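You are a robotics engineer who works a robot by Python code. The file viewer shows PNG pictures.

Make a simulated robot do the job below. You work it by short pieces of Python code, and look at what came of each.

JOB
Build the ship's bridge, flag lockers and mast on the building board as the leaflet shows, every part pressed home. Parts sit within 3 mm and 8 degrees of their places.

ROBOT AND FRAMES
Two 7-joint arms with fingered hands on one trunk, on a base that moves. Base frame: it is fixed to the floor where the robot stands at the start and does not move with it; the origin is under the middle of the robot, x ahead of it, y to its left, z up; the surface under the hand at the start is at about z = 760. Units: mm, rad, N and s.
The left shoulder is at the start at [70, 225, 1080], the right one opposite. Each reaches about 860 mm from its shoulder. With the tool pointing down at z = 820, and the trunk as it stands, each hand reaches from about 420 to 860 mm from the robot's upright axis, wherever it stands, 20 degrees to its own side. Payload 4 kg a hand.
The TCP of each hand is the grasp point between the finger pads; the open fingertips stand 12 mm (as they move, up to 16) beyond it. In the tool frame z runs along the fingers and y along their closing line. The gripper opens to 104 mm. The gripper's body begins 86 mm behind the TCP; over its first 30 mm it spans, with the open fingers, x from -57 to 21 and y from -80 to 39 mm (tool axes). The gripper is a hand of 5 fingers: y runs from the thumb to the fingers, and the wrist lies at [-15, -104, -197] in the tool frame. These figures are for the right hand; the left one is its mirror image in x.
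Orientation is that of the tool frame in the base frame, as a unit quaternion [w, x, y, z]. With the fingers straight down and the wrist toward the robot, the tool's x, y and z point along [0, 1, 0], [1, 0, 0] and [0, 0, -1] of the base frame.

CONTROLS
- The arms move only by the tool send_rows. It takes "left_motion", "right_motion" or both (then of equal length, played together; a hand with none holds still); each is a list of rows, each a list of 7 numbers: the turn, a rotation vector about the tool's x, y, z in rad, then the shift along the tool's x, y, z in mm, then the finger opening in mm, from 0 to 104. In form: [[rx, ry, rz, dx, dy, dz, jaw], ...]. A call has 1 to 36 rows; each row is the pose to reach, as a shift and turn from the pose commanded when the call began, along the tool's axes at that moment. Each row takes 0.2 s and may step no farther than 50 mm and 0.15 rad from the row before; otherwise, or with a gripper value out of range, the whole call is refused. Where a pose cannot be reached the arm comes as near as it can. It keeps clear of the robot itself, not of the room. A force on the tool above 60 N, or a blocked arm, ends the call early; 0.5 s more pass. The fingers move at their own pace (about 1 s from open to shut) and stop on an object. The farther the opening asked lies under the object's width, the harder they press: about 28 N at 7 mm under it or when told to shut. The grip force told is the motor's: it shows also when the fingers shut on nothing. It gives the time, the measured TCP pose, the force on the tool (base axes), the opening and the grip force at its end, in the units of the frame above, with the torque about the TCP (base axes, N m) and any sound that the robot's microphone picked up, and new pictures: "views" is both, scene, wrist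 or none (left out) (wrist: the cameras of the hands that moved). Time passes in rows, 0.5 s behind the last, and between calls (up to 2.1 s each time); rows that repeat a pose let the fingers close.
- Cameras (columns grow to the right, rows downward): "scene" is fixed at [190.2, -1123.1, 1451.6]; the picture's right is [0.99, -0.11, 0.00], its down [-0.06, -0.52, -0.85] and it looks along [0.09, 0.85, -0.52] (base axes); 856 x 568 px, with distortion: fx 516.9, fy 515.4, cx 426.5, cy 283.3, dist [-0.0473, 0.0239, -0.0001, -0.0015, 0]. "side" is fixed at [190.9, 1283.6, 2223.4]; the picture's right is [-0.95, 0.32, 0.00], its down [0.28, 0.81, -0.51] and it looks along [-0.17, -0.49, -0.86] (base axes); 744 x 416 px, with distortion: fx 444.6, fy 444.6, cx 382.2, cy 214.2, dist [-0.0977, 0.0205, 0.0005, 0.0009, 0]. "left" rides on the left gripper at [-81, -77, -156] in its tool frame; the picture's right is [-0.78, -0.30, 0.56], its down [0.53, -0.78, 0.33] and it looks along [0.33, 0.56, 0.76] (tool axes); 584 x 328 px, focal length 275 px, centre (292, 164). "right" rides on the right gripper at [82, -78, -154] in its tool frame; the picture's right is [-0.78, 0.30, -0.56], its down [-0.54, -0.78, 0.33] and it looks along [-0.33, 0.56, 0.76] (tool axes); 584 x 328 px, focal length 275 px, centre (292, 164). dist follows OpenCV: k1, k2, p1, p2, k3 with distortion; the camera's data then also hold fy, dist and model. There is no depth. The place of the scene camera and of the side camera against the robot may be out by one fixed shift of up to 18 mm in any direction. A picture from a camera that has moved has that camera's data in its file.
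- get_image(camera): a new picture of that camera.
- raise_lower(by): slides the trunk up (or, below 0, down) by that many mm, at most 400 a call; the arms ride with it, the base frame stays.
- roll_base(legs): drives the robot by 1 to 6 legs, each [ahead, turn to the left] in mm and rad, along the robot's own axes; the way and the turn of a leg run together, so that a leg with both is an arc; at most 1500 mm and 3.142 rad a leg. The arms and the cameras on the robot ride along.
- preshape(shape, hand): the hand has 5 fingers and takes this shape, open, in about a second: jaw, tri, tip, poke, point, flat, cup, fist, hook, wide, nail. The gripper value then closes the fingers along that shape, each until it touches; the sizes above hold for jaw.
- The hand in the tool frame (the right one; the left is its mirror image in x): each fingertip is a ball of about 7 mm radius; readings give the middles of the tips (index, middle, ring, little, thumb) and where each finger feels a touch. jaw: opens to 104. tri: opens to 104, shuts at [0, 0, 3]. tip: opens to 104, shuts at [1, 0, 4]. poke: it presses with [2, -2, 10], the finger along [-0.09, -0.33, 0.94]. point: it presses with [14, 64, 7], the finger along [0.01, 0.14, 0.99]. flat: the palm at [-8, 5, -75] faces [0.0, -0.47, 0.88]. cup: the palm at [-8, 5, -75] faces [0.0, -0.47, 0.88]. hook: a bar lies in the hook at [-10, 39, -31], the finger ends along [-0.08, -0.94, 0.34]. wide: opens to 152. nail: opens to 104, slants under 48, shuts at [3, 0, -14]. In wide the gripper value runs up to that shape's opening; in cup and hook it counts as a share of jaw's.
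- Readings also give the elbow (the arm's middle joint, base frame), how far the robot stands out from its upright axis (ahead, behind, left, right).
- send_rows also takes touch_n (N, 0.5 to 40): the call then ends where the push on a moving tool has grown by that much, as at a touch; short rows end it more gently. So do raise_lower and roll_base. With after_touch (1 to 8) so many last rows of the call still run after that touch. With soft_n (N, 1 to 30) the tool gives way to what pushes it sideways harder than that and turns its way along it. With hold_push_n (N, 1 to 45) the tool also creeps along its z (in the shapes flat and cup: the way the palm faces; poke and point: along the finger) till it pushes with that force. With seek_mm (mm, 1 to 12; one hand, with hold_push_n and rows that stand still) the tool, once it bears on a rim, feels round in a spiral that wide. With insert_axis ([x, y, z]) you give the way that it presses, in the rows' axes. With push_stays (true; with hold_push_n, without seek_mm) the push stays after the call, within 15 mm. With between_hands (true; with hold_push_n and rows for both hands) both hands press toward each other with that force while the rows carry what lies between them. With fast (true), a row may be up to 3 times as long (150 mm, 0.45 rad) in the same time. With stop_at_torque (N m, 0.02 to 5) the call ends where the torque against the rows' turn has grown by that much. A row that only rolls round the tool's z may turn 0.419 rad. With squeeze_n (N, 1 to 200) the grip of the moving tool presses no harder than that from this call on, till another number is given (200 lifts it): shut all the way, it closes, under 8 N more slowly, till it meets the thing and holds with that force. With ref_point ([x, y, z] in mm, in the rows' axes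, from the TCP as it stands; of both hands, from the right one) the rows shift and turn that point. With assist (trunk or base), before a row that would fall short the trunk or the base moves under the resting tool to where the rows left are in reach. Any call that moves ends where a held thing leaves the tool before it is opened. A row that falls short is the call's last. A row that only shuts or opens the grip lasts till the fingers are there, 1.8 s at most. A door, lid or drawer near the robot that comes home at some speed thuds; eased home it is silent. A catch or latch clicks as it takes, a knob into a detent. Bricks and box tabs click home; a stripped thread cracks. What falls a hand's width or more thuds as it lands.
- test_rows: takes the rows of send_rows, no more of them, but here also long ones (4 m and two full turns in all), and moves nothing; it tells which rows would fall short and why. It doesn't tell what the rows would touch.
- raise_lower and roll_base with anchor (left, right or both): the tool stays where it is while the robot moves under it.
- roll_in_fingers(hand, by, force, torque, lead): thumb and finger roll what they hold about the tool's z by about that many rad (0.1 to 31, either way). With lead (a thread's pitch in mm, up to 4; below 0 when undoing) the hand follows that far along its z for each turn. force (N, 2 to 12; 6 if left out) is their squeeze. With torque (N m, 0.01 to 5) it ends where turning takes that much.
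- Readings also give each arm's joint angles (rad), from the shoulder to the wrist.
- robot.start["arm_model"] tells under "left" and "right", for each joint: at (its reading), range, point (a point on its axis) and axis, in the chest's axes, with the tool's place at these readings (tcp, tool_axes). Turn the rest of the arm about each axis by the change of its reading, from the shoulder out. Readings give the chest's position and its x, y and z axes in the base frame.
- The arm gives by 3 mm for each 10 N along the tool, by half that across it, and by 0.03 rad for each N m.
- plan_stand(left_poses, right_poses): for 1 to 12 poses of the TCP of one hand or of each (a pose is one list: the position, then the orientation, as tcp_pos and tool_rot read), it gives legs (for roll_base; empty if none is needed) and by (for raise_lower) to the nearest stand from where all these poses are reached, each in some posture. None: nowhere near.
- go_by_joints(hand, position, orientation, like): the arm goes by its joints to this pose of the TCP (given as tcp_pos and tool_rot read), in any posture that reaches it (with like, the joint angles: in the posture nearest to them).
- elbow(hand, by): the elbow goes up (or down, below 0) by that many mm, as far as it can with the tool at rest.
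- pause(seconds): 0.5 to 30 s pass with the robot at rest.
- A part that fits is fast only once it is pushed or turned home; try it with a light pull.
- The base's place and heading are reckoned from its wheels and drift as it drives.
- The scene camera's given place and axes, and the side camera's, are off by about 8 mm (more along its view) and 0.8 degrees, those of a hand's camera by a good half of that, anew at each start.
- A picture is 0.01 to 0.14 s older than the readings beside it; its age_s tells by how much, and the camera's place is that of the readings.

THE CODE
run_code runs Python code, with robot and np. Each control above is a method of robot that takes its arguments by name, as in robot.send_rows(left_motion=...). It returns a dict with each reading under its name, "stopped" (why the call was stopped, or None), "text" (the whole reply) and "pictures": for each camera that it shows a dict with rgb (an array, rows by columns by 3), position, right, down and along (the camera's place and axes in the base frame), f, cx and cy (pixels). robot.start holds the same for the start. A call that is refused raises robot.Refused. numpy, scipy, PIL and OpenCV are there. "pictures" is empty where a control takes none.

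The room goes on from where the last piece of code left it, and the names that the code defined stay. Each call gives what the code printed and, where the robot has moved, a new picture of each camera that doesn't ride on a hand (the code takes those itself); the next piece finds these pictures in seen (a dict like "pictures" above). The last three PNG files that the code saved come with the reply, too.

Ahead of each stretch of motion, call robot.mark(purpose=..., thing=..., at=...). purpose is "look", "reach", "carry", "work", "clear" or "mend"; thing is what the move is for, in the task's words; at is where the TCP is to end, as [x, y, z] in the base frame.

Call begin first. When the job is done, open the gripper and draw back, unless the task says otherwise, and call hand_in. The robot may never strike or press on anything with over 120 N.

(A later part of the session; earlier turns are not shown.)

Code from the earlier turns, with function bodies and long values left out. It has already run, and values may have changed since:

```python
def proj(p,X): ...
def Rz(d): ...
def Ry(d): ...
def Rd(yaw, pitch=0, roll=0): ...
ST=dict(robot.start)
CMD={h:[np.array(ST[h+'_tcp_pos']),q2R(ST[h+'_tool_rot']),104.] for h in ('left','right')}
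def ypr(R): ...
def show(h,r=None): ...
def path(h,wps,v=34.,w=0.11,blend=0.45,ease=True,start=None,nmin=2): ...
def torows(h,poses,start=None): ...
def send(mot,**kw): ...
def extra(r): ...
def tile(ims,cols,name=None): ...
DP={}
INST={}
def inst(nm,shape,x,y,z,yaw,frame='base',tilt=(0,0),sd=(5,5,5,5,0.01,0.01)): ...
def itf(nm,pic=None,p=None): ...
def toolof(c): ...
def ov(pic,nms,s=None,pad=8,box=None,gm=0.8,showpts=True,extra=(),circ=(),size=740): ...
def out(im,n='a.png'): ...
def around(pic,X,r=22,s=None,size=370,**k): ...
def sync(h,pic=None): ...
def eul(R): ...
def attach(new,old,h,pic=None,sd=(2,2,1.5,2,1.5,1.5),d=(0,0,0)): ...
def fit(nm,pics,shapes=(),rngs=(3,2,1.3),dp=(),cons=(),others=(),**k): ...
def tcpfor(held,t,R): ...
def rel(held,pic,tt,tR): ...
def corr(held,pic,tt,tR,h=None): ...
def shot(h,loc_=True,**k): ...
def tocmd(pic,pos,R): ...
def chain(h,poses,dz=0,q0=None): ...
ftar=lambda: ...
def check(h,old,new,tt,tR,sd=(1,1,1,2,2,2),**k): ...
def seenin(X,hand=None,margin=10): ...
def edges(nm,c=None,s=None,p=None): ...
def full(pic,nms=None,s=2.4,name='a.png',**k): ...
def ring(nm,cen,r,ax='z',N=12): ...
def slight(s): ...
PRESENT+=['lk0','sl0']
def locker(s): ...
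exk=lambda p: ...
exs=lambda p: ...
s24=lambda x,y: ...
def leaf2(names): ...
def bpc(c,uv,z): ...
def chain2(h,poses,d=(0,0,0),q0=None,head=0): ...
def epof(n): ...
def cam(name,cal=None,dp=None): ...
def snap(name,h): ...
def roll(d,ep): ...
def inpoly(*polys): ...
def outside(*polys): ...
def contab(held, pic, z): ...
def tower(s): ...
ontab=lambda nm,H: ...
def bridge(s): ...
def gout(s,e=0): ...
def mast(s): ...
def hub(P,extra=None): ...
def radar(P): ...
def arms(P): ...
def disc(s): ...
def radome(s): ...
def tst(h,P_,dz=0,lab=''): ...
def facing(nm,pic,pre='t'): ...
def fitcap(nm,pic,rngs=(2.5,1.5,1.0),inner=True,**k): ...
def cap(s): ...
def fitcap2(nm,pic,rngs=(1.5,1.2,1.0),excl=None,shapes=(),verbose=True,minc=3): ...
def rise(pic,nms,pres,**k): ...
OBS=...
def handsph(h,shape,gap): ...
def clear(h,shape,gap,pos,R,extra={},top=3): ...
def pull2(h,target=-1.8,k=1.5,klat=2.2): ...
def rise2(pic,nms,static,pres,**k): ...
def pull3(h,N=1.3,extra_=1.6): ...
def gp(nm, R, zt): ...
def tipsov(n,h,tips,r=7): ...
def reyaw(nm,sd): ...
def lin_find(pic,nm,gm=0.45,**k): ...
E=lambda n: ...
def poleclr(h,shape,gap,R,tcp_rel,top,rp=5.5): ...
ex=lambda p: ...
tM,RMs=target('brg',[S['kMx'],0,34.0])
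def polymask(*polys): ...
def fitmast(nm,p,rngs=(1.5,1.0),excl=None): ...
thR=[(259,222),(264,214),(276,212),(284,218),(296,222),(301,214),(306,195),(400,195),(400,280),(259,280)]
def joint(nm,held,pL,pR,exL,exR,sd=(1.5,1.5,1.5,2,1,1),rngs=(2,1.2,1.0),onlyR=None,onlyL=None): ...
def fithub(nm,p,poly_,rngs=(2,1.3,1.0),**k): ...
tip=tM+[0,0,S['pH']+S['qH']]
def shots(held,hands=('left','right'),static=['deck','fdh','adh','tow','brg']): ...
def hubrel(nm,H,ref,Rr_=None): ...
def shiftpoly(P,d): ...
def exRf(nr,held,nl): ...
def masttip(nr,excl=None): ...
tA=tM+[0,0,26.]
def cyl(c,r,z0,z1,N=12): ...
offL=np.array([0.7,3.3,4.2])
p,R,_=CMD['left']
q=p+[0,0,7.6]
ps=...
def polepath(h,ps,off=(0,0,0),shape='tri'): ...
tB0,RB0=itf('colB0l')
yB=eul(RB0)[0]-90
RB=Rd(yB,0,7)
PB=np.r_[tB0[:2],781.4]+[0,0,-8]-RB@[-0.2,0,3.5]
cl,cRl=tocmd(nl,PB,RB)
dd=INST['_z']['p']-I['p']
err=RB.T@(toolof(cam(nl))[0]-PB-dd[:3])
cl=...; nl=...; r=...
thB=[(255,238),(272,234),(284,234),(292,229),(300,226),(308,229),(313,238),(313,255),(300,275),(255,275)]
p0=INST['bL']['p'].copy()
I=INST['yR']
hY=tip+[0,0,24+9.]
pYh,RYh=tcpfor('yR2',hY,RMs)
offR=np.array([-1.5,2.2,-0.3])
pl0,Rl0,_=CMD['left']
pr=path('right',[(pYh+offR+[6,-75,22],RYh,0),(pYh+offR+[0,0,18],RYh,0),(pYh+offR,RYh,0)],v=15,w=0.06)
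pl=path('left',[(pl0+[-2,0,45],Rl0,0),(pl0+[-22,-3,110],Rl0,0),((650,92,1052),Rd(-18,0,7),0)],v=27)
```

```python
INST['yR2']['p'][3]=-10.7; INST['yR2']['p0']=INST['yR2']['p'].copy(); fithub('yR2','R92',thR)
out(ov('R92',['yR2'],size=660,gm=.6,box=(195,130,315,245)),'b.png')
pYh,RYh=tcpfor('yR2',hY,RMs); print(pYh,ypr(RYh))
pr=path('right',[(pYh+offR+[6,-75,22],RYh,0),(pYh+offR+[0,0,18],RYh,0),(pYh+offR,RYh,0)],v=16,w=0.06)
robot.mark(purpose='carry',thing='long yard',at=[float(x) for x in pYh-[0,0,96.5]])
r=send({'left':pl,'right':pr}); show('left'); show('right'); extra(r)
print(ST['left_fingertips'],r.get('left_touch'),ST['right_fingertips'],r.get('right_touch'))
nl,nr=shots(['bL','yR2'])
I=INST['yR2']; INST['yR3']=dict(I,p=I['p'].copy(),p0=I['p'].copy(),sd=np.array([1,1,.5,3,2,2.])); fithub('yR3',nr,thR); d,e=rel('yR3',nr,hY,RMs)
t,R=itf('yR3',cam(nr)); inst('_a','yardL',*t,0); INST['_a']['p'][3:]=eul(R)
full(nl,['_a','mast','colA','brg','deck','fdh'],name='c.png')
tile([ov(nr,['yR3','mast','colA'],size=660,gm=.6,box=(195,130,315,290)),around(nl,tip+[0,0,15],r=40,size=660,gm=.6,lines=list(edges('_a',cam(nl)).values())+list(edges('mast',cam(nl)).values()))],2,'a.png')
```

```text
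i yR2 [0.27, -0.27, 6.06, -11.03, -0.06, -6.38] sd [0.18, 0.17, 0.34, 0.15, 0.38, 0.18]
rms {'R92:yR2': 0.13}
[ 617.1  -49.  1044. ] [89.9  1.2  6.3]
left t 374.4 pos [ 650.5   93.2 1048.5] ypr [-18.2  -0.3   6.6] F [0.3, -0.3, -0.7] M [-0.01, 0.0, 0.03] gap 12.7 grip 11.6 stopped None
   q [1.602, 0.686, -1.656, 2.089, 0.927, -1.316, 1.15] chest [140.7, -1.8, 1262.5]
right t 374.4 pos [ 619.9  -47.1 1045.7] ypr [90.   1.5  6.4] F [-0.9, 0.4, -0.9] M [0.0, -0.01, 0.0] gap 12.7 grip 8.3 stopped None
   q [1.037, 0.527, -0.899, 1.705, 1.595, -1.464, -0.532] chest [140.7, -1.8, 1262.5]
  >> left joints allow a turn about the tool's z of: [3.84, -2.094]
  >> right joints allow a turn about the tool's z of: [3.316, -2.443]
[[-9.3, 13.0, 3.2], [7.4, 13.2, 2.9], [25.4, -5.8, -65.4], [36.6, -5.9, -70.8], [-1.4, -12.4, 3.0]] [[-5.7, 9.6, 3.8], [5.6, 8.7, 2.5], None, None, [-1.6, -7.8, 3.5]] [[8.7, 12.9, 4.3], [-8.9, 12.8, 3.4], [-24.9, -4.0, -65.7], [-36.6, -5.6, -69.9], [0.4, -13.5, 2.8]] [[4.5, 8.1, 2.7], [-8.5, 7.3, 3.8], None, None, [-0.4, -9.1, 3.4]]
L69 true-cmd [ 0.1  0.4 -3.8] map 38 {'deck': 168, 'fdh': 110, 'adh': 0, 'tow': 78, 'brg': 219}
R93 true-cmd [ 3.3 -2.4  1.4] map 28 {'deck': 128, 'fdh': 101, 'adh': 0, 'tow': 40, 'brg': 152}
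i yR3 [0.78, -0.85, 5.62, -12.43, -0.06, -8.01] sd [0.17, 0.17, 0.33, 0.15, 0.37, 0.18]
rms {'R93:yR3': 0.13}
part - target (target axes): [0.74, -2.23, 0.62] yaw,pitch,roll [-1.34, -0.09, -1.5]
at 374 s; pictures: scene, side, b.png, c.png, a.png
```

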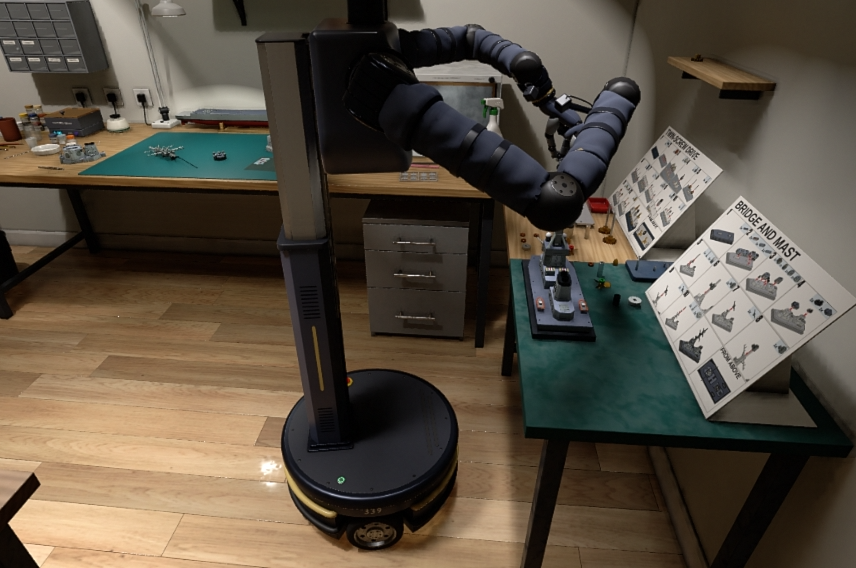

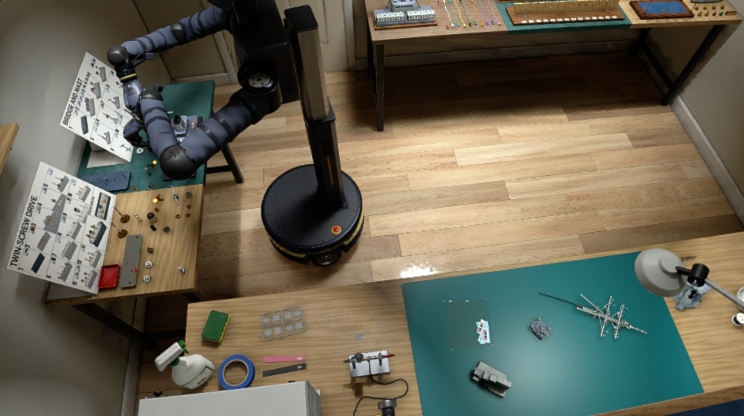

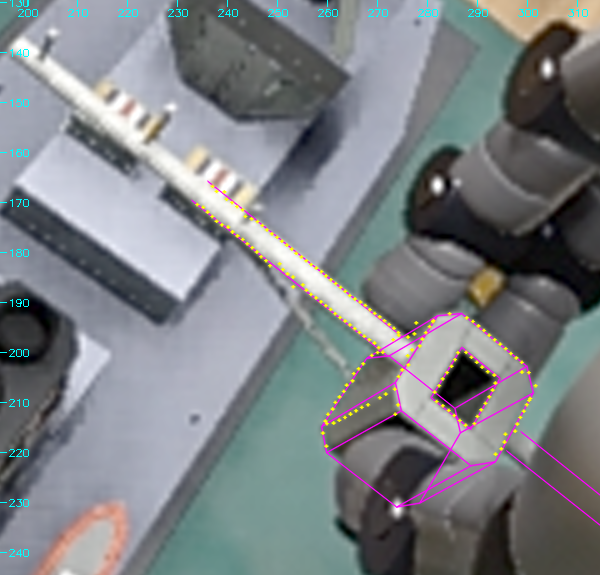

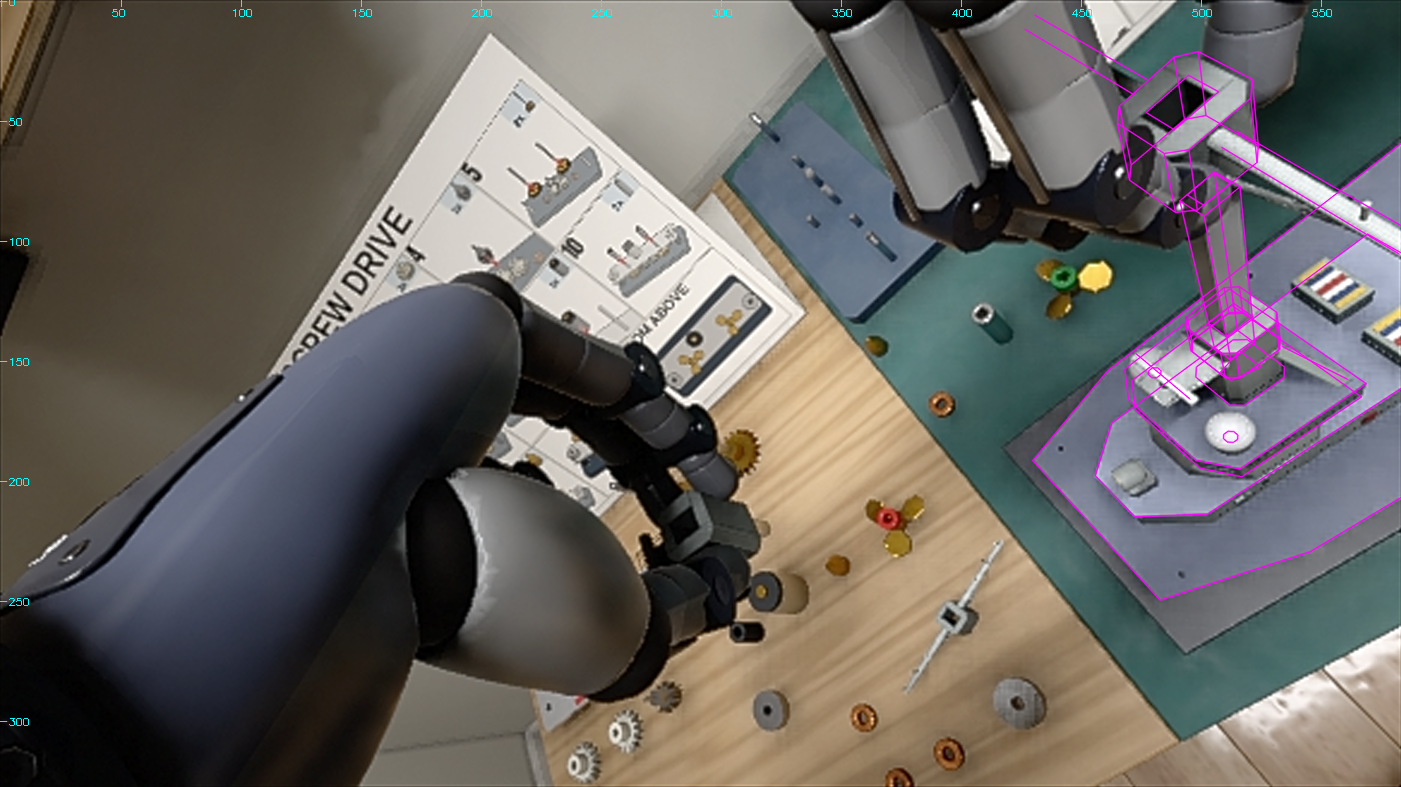

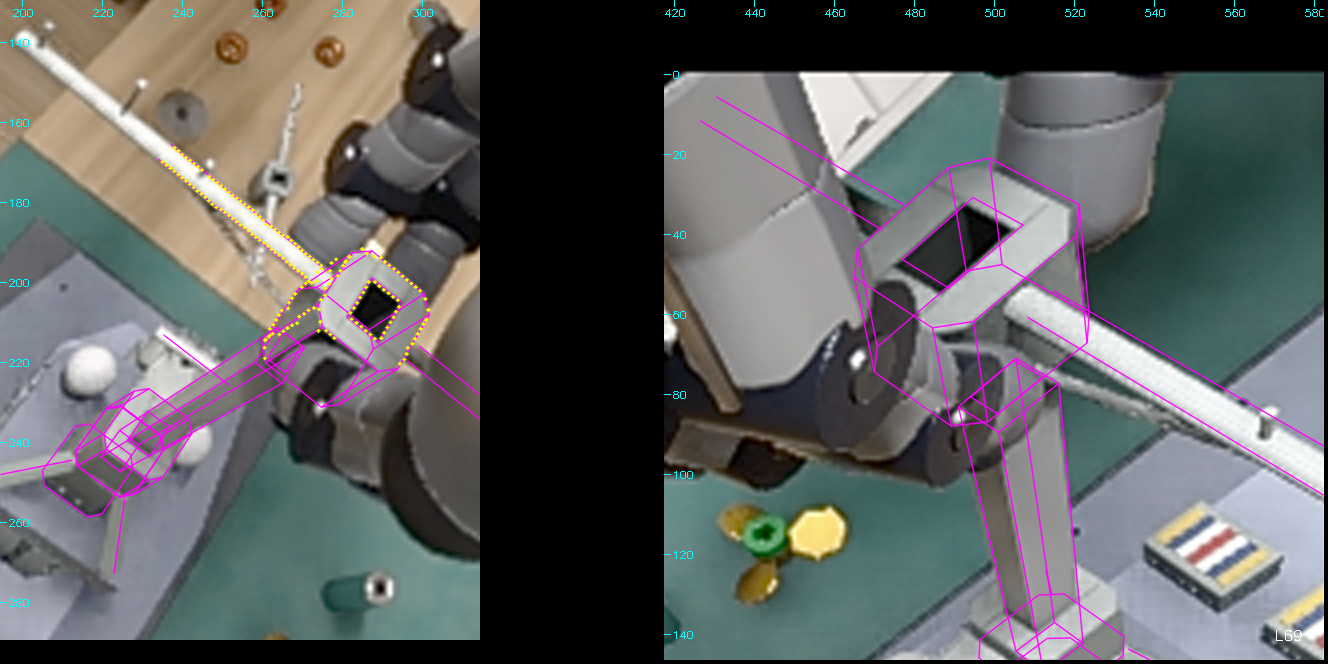

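```python
uY=proj(cam('L69'),itf('_a')[0])[0]
fY=[(420,0),(450,0),(463,30),(466,50),(476,50),(481,62),(486,66),(500,66),(511,70),(513,90),(500,104),(420,104)]
def exLY(nl,held,nr):
    d=proj(cam(nl),itf(held,cam(nr))[0])[0]-uY; return inpoly(shiftpoly(fY,d))
joint('_a','yR3','R93','L69',inpoly(thR),exLY('L69','yR3','R93'),sd=(1.5,1.5,1.5,2,2,2))
hubrel('_a',24,tip)
a=ov('L69',['_a'],size=660,gm=.6,box=(450,10,584,120))
attach('yR4','_a','right','R93',sd=(.5,.5,.3,1,.7,.7)); print(INST['yR4']['p'])
cp,cR=corr('yR4','R93',tip+RMs@[-0.1,0,24+3.2],RMs@Rz(0.3))
r=send({'right':path('right',[(cp+[0,0,3.5],cR,0),(cp,cR,0)],v=4,w=0.02)},touch_n=2.5); show('right'); extra(r)
nl,nr=shots(['bL','yR4'])
joint('_a','yR4',nr,nl,inpoly(thR),exLY(nl,'yR4',nr),sd=(1,1,1,1.5,1.5,1.5))
hubrel('_a',24,tip)
tile([a,ov(nl,['_a','mast'],size=660,gm=.6,box=(450,10,584,120))],2,'a.png')
```

```text
i _a [620.88, -48.09, 1049.88, 77.82, 0.71, -1.18] sd [0.02, 0.02, 0.03, 0.04, 0.11, 0.08]
rms {'R93:_a': 0.15, 'L69:_a': 0.15}
moved [ 0.5  0.4 -0.8  0.2  0.8  0.3]
top [1.25, -2.63, 32.86] [-1.13, 0.71, -1.18] bottom [0.95, -3.12, 8.86]
[  1.2  -1.4   4.9 -12.3   0.8  -7.7]
right t 375.8 pos [ 616.2  -48.7 1039.7] ypr [91.   2.1  7.2] F [0.0, 0.4, 0.4] M [0.02, 0.0, -0.03] gap 12.7 grip 8.6 stopped None
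   q [1.023, 0.529, -0.897, 1.695, 1.611, -1.466, -0.56] chest [140.6, -1.8, 1262.5]
  >> right joints allow a turn about the tool's z of: [3.84, -2.443]
L70 true-cmd [ 0.1  0.  -4. ] map 38 {'deck': 169, 'fdh': 111, 'adh': 0, 'tow': 73, 'brg': 219}
R94 true-cmd [ 3.3 -2.6  0.8] map 30 {'deck': 130, 'fdh': 86, 'adh': 0, 'tow': 41, 'brg': 164}
i _a [618.17, -49.3, 1043.83, 78.99, 0.6, 0.03] sd [0.02, 0.02, 0.03, 0.04, 0.12, 0.08]
rms {'R94:_a': 0.19, 'L70:_a': 0.12}
moved [ 0.2 -0.1  0.1  0.2  0.3  0.2]
top [-0.46, -0.2, 26.8] [0.04, 0.6, 0.02] bottom [-0.71, -0.19, 2.8]
at 376 s; pictures: scene, side, a.png
```

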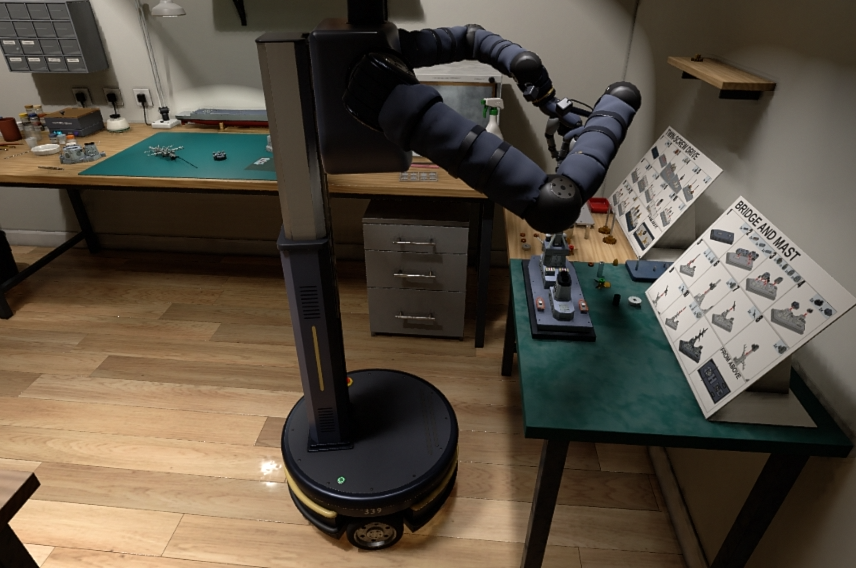

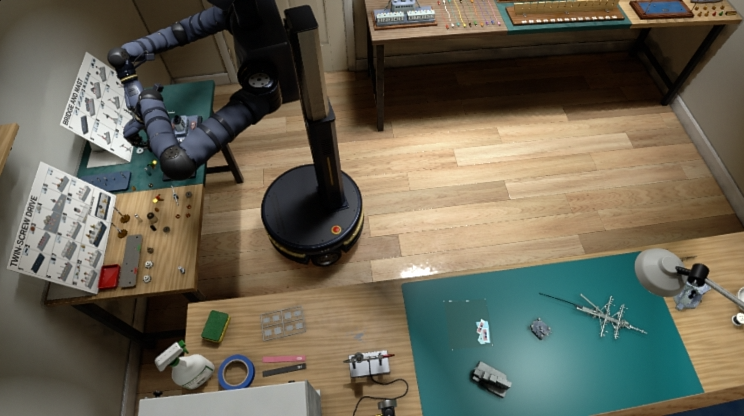

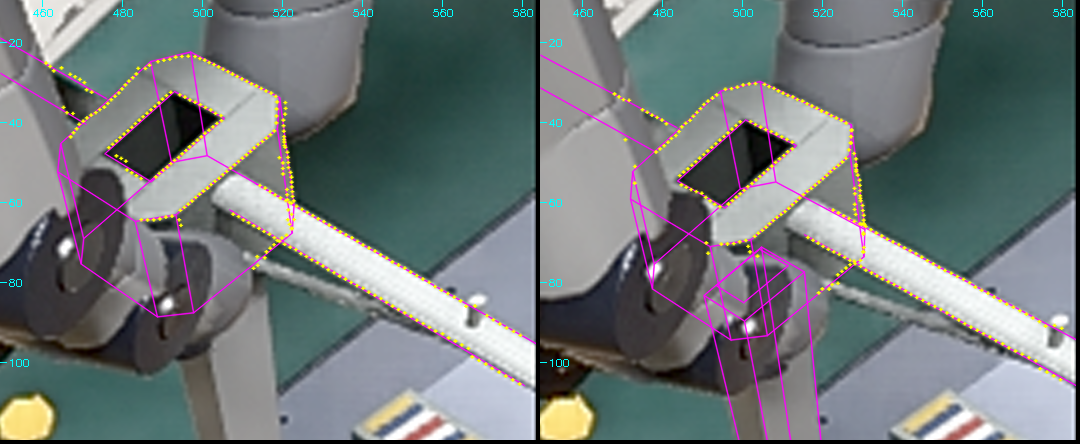

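```python
attach('yR5','_a','right',nr,sd=(.5,.5,.3,1,.7,.7))
cp,cR=corr('yR5',nr,tip+RMs@[-0.15,0,24+2.2],RMs@Rz(0.1)@Ry(0.15))
ps=[(cp,cR,0)]+[(cp-[0,0,d],cR,0) for d in(1,2.5,4.5,7.5,11.5,16.5,21.5,26.5,31.5,36.5,41.5,46.5,51.5,55)]
r=send({'right':ps},touch_n=3); show('right'); extra(r); print(ST['right_fingertips'],r.get('right_touch'))
nl,nr=shots(['bL','yR5'])
t,R=itf('yR5',cam(nr)); inst('_a','yardL',*t,0); INST['_a']['p'][3:]=eul(R); hubrel('_a',24,tA)
fithub('yR5',nr,thR,only=['t','s','f','a']); t,R=itf('yR5',cam(nr)); inst('_a','yardL',*t,0); INST['_a']['p'][3:]=eul(R); hubrel('_a',24,tA)
tile([ov(nr,['_a','mast','colA'],size=660,gm=.6,box=(195,130,345,290)),ov(nl,['_a','mast'],size=660,gm=.6,box=(420,20,584,170))],2,'a.png')
```

```text
right t 379.3 pos [615.4 -48.2 985.1] ypr [91.4  2.6  7.2] F [0.7, 0.7, 0.3] M [-0.01, 0.02, 0.0] gap 13.9 grip 8.4 stopped None
   q [0.925, 0.532, -0.925, 1.665, 1.56, -1.395, -0.656] chest [140.7, -1.7, 1262.5]
  >> right joints allow a turn about the tool's z of: [2.793, -2.443]
[[8.0, 11.3, 2.9], [-9.3, 11.6, 3.0], [-24.9, -4.0, -65.7], [-36.6, -5.6, -69.9], [0.2, -15.0, 3.1]] [[4.7, 7.7, 3.4], [-8.3, 8.5, 3.0], None, None, [-0.7, -9.2, 3.0]]
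L71 true-cmd [ 0.2 -0.  -4. ] map 38 {'deck': 165, 'fdh': 110, 'adh': 0, 'tow': 76, 'brg': 211}
R95 true-cmd [ 2.7 -2.5  1.9] map 45 {'deck': 120, 'fdh': 86, 'adh': 0, 'tow': 52, 'brg': 188}
top [-0.12, 0.71, 59.79] [0.53, 0.11, 0.09] bottom [-0.17, 0.74, 35.79]
i yR5 [0.64, -1.65, 5.15, -9.92, 0.73, -8.03] sd [0.16, 0.13, 0.25, 0.41, 0.42, 0.21]
rms {'R95:yR5': 0.29}
top [-0.56, 0.52, 59.83] [2.73, -0.55, -0.52] bottom [-0.31, 0.31, 35.83]
at 379 s; pictures: scene, side, a.png
```

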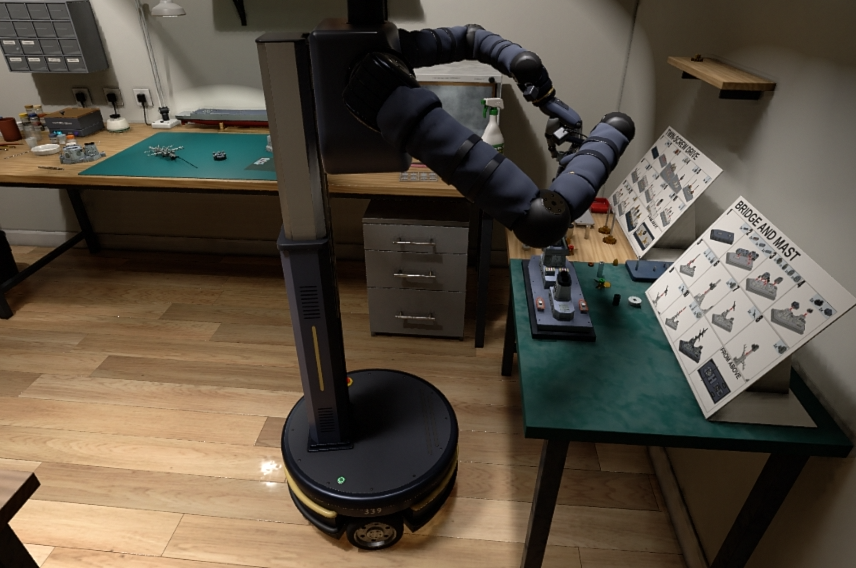

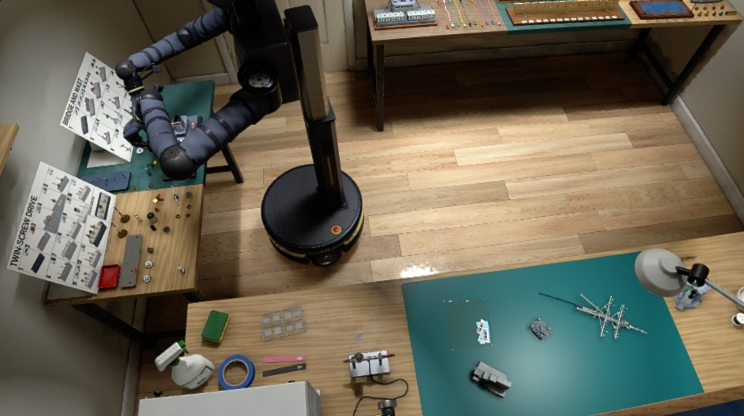

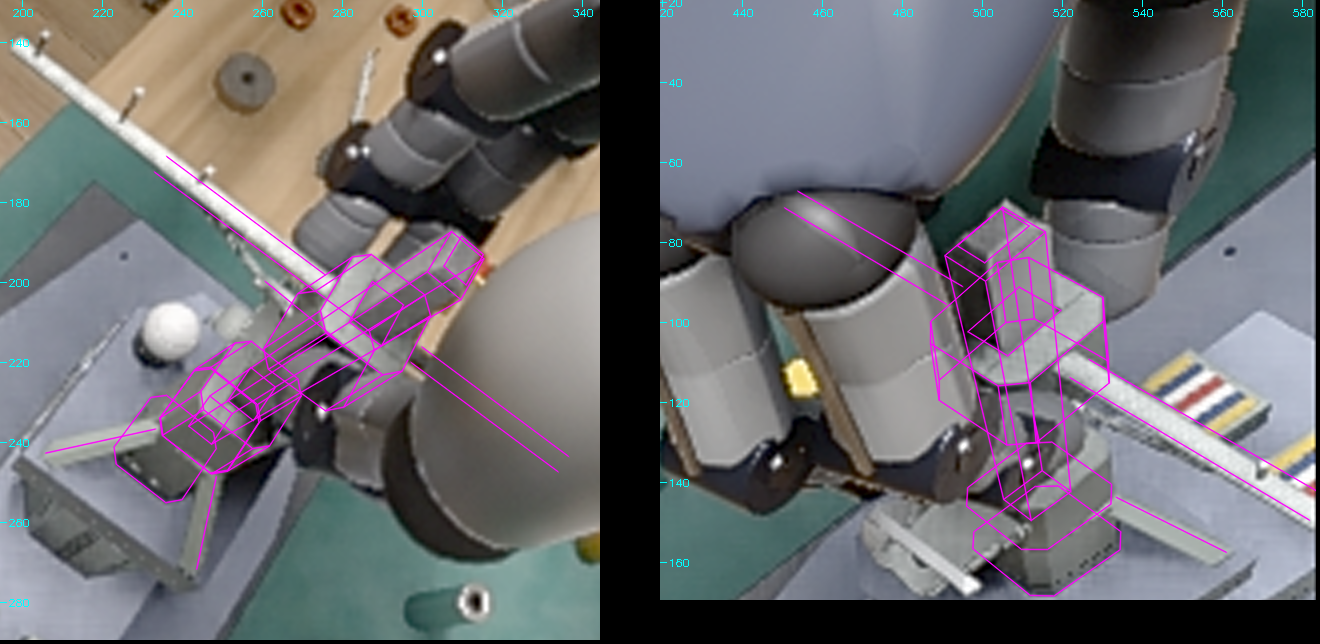

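```python
robot.mark(purpose='work',thing='long yard',at=[float(x) for x in pYh-[0,0,96.5]])
p,Rc,_=CMD['right']; q=p+RMs@[0.2,-0.5,0]
ps=[(q-[0,0,d],Rc,0) for d in(4,9,14,19,24,29,32.5,35,37,38.7,40.4,42,43.5)]
r=send({'right':ps},touch_n=8); show('right'); extra(r); print(ST['right_fingertips'],r.get('right_touch'))
nl,nr=shots(['bL','yR5'])
t,R=itf('yR5',cam(nr)); inst('_a','yardL',*t,0); INST['_a']['p'][3:]=eul(R); hubrel('_a',24,tA)
tY=tA+[0,0,24.]; inst('yardL','yardL',*tY,eul(RMs)[0],sd=(.7,.7,.7,.5,.05,.05))
tile([ov(nr,['yardL','mast','colA'],size=660,gm=.6,box=(195,130,365,290)),ov(nl,['yardL','mast'],size=660,gm=.6,box=(420,40,584,190))],2,'a.png')
```

```text
STOPPED: stopped in row 12 (right hand): the force on the tool changed by as much as was asked; the commanded pose now lies on the row's line, as far along as the tool got
right t 382.2 pos [616.5 -46.6 948.4] ypr [91.4  2.6  7.2] F [-0.3, -1.5, 1.0] M [0.02, 0.0, -0.01] gap 13.3 grip 11.6 stopped stopped in row 12 (right hand): the force on the tool changed by as much as was asked; the commanded pose now lies on the row's line, as far along as the tool got
   q [0.871, 0.52, -0.944, 1.62, 1.524, -1.349, -0.717] chest [140.4, -2.0, 1262.4]
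  >> right joints allow a turn about the tool's z of: [2.793, -2.269]
  >> stopped in row 12 (right hand): the force on the tool changed by as much as was asked; the commanded pose now lies on the row's line, as far along as the tool got
[[8.3, 12.1, 4.3], [-9.3, 11.6, 3.0], [-24.9, -4.0, -65.7], [-36.6, -5.6, -69.9], [1.3, -13.8, 3.1]] [[4.7, 8.5, 2.4], [-7.5, 8.0, 3.0], None, None, [-0.1, -9.0, 2.9]]
L72 true-cmd [-0.1 -0.5 -4.1] map 40 {'deck': 149, 'fdh': 111, 'adh': 0, 'tow': 76, 'brg': 213}
R96 true-cmd [ 3.1 -1.6  8.8] map 61 {'deck': 113, 'fdh': 86, 'adh': 0, 'tow': 62, 'brg': 193}
top [0.57, -0.24, 23.24] [2.75, -0.55, -0.52] bottom [0.81, -0.45, -0.76]
at 382 s; pictures: scene, side, a.png
```

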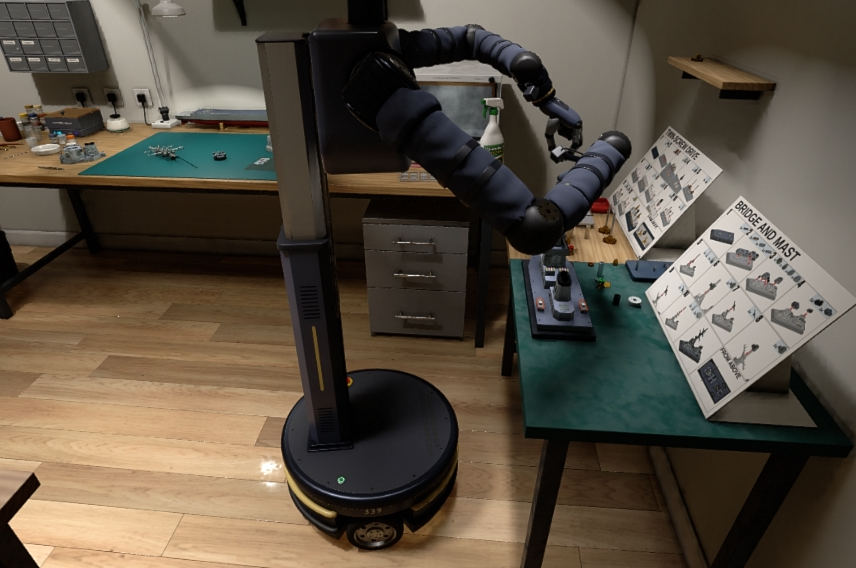

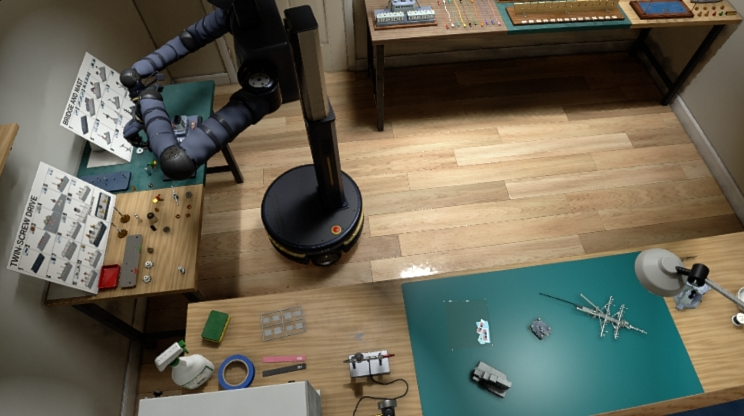

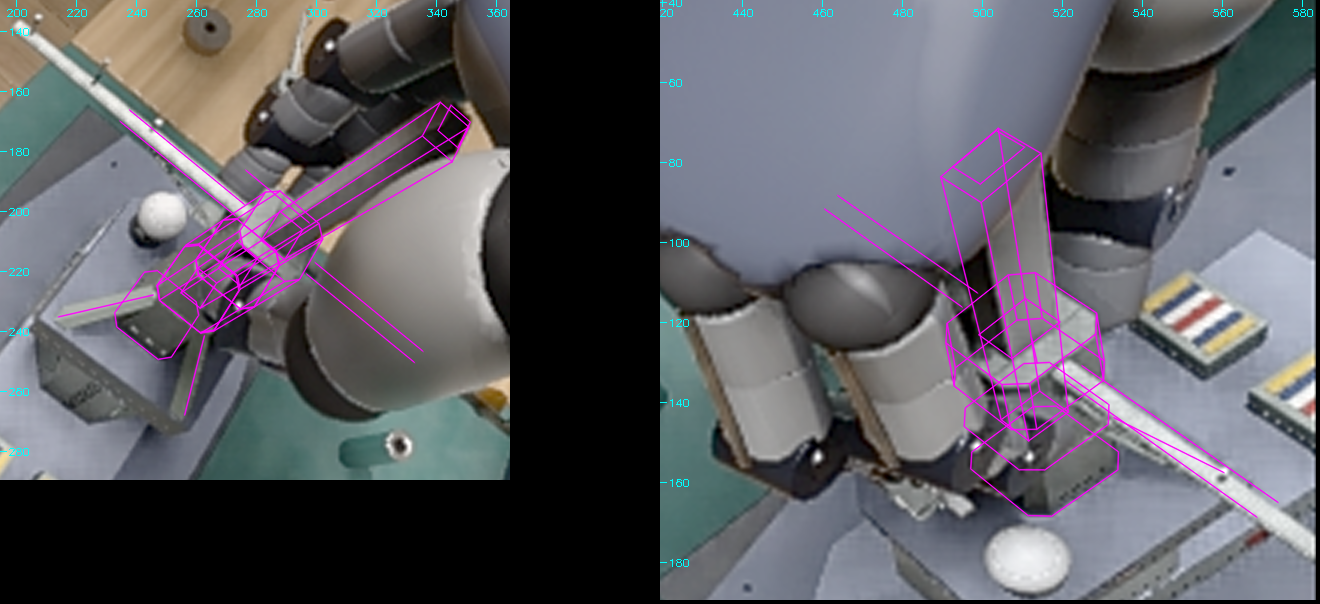

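```python
PRESENT.append('yardL')
tD0,RD0=itf('disc0')
for yw in(70,80,91.5):
    for rl in(0,-8,-14):
        RD=Rd(yw,0,rl); PD=tD0+[0,0,-3.3]-RD@[0,0,3.5]
        print(yw,rl,[clear('right','tri',g_,PD+[0,0,a],RD,top=2) for a,g_ in((0,21),(0,29),(25,30))])
P_=[p for p in seenin(tD0) if p in DP]; print(P_[:10])
tile([around(p,tD0-[0,0,6],r=24,size=340,gm=.7,lines=list(edges('disc0',cam(p)).values())) for p in P_[:8]],4,'a.png')
```

```text
70 0 [[('leaf1', 7.2), ('spacer', 29.3)], [('leaf1', 7.2), ('spacer', 32.1)], [('leaf1', 19.7), ('spacer', 33.6)]]
70 -8 [[('leaf1', 15.0), ('spacer', 29.1)], [('leaf1', 15.0), ('spacer', 32.0)], [('leaf1', 27.5), ('spacer', 33.6)]]
70 -14 [[('leaf1', 19.2), ('spacer', 28.1)], [('leaf1', 18.2), ('spacer', 31.9)], [('leaf1', 30.6), ('spacer', 33.5)]]
80 0 [[('leaf1', 10.4), ('spacer', 27.1)], [('leaf1', 10.4), ('spacer', 31.9)], [('leaf1', 22.9), ('spacer', 33.6)]]
80 -8 [[('leaf1', 18.3), ('spacer', 27.2)], [('leaf1', 18.3), ('gprop', 30.4)], [('leaf1', 30.8), ('spacer', 33.4)]]
80 -14 [[('leaf1', 22.4), ('spacer', 27.3)], [('leaf1', 22.6), ('gprop', 28.0)], [('spacer', 33.3), ('leaf1', 35.0)]]
91.5 0 [[('leaf1', 13.2), ('spacer', 22.5)], [('leaf1', 13.2), ('spacer', 26.1)], [('leaf1', 25.7), ('spacer', 27.9)]]
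91.5 -8 [[('leaf1', 21.2), ('spacer', 22.6)], [('leaf1', 21.2), ('spacer', 26.2)], [('spacer', 27.6), ('leaf1', 33.7)]]
91.5 -14 [[('spacer', 22.5), ('leaf1', 23.9)], [('leaf1', 22.2), ('gprop', 25.1)], [('spacer', 27.6), ('leaf1', 34.2)]]
['L34', 'L35', 'R17', 'R18', 'R16', 'R3', 'R44', 'L33', 'R30', 'R69']
at 382 s; pictures: a.png
```

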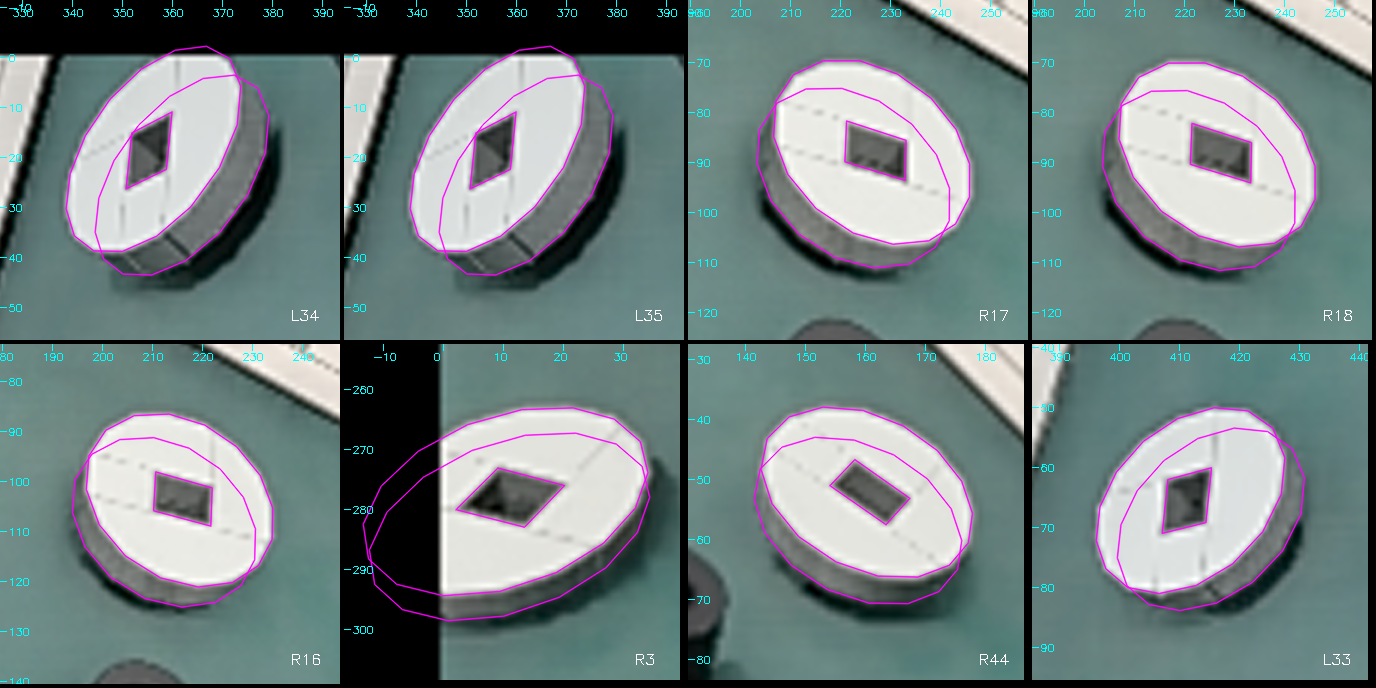

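```python
RD=Rd(85,0,-5); PD=tD0+[0,0,-3.3]-RD@[0,0,3.5]
sync('right'); CMD['right'][2]=0; p,R,_=CMD['right']
offR=np.array([0.3,2.0,-0.3])
pr=[(p+[0,0,0.3],R,30),(p+[0,0,1],R,30)]
pr+=path('right',[(p+RMs@[0,-4,24],R,30),(p+RMs@[0,-58,56],R,32),(p+RMs@[-70,-112,30],Rd(87,0,0),40),(PD+offR+[-8,0,75],RD,44),(PD+offR+[-1,0,24],RD,44)],start=list(pr[-1]),v=25)
hB=tip+[0,0,22+9.]
I=INST['bL']; INST['bL2']=dict(I,p=I['p'].copy(),p0=I['p'].copy(),sd=np.array([1,1,.5,3,2,2.])); fithub('bL2','L72',thB,only=['t','h','s','f'])
pBh,RBh=tcpfor('bL2',hB,RMs); print(pBh,ypr(RBh))
offL=np.array([-0.2,0.5,3.2])
pl=path('left',[(pBh+offL+RMs@[40,0,20],RBh,0),(pBh+offL+[0,0,15],RBh,0),(pBh+offL,RBh,0)],v=20,w=0.06)
pl=[tuple(CMD['left'])]*(len(pr)-len(pl))+pl
print(len(pr),len(pl),polepath('right',pr,[2,-2,0]),[clear('right','tri',j/2+7.5,q_-offR,R_,top=1) for q_,R_,j in pr[-8:]])
print([round(float(np.linalg.norm(a[0]-b[0]))) for a,b in zip(pl,pr)])
print(robot.test_rows(left_motion=torows('left',pl),right_motion=torows('right',pr))['text'][:60])
out(ov('L72',['bL2'],size=660,gm=.5,pad=10),'a.png')
```

```text
i bL2 [0.29, 0.13, 6.38, 95.4, 4.18, 1.53] sd [0.14, 0.15, 0.27, 0.24, 0.2, 0.21]
rms {'L72:bL2': 0.19}
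[ 618.   -48.4 1041.7] [-16.4   1.1   4.3]
19 19 [5, 6, 9, 9, 14, 29, 42, 55, 70, 84, 97, 109, 120, 131, 142, 152, 158, 161, 162] [[('spacer', 140.4)], [('spacer', 119.0)], [('spacer', 98.6)], [('spacer', 78.4)], [('spacer', 59.1)], [('spacer', 41.6)], [('spacer', 31.0)], [('spacer', 29.6)]]
[176, 176, 171, 162, 158, 161, 176, 199, 222, 239, 244, 248, 256, 268, 282, 296, 309, 317, 319]
every row is in reach
left fingertips at the last pose, as n
at 382 s; pictures: scene, side, a.png
```

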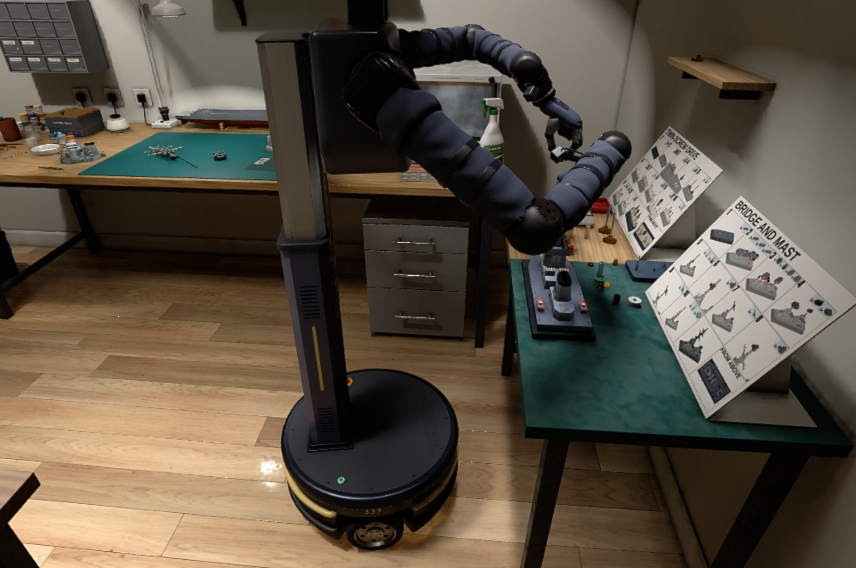

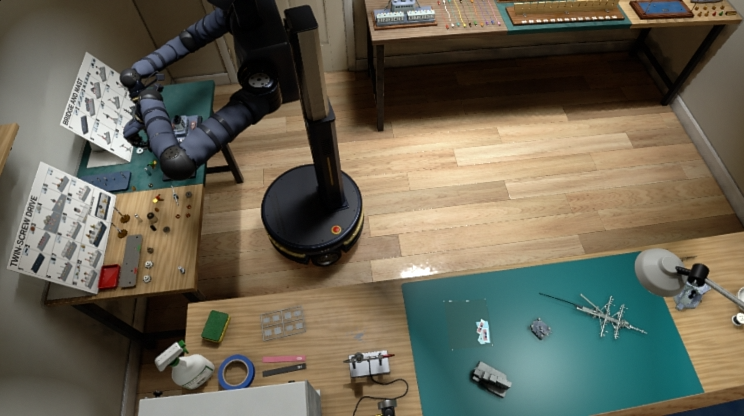

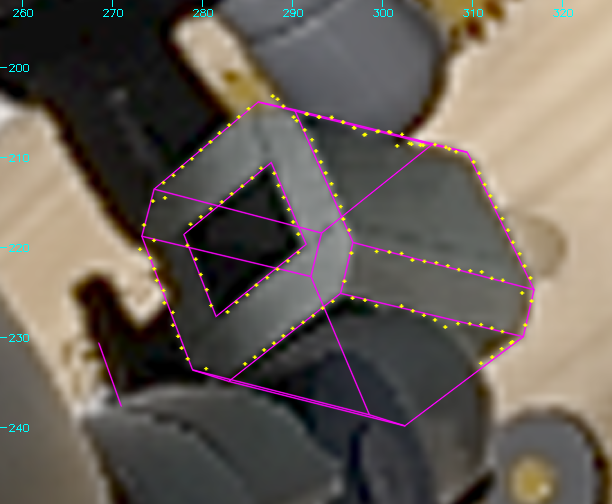

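```python
robot.mark(purpose='reach',thing='white disc',at=[float(x) for x in PD])
r=send({'left':pl,'right':pr}); show('left'); show('right'); extra(r); print(ST['right_fingertips'],ST['left_fingertips'],r.get('left_touch'))
nl=shots(['bL2'],hands=('left',))[0]; nr=shot('right')
I=INST['disc0']; INST['disc0l']=dict(I,p=I['p'].copy(),p0=I['p'].copy(),sd=np.array([1,1,.3,1.5,.1,.1]))
fit('disc0l',[nr],rngs=(1.5,1.0),minc=4,trim=0.3); print(INST['disc0l']['p']-I['p'])
I=INST['bL2']; INST['bL3']=dict(I,p=I['p'].copy(),p0=I['p'].copy(),sd=np.array([1,1,.4,3,2,2.])); fithub('bL3',nl,thB,only=['t','h','s','f']); rel('bL3',nl,hB,RMs)
tile([ov(nr,['disc0l'],size=660,gm=.6,pad=35),ov(nl,['bL3','mast','yardL','colA'],size=660,gm=.6,box=(255,170,420,300))],2,'a.png')
```

```text
left t 387.3 pos [ 616.7  -47.3 1042.7] ypr [-16.8   0.8   4.1] F [0.2, -0.2, -0.5] M [0.02, 0.01, 0.01] gap 11.7 grip 12.4 stopped None
   q [1.562, 0.271, -1.637, 1.967, 0.873, -1.478, 1.431] chest [138.9, -0.3, 1261.6]
right t 387.3 pos [ 785.7 -159.7  796.3] ypr [85.1  0.2 -4.7] F [-0.2, 0.4, 0.8] M [0.0, 0.01, -0.06] gap 42.5 grip 0.1 stopped None
   q [0.951, 0.276, -0.866, 0.567, 1.515, -1.147, -1.573] chest [138.9, -0.3, 1261.6]
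  >> left joints allow a turn about the tool's z of: [3.84, -1.92]
  >> right joints allow a turn about the tool's z of: [2.967, -0.175]
[[8.5, 28.8, 4.0], [-8.1, 29.1, 4.0], [-24.1, -6.5, -54.9], [-35.5, -8.3, -62.1], [-0.1, -30.5, 2.4]] [[-8.8, 12.3, 3.7], [7.9, 11.9, 2.5], [25.4, -5.8, -65.4], [36.6, -5.9, -70.8], [-0.2, -13.8, 2.8]] [[-6.4, 7.6, 4.2], [6.7, 8.9, 3.4], None, None, [0.1, -7.5, 3.1]]
L73 true-cmd [-1.4 -0.5 -3. ] map 22 {'deck': 180, 'fdh': 133, 'adh': 135, 'tow': 63, 'brg': 181}
d R97 [-0.87, 0.41, 1.22, -1.13, -0.24, 0.41] sd [0.48, 0.58, 0.42, 0.16, 0.23, 0.24]
rms {'R97:deck': 0.0}
map 95 0.03
true-cmd [-1.12, -2.19, -0.66] [0.08, 0.2, 0.28]
i disc0l [786.5, -161.41, 773.51, 91.6, -0.05, -0.05] sd [0.1, 0.08, 0.19, 0.47, 0.09, 0.09]
rms {'R97:disc0l': 0.12}
[ 0.1  0.1  0.1  0.1 -0.  -0. ]
i bL3 [0.22, 0.5, 6.07, 93.62, 3.54, 1.65] sd [0.15, 0.15, 0.29, 0.31, 0.21, 0.25]
rms {'L73:bL3': 0.28}
part - target (target axes): [0.16, 1.56, -0.11] yaw,pitch,roll [-2.18, -0.48, 0.58]
at 387 s; pictures: scene, side, a.png
```

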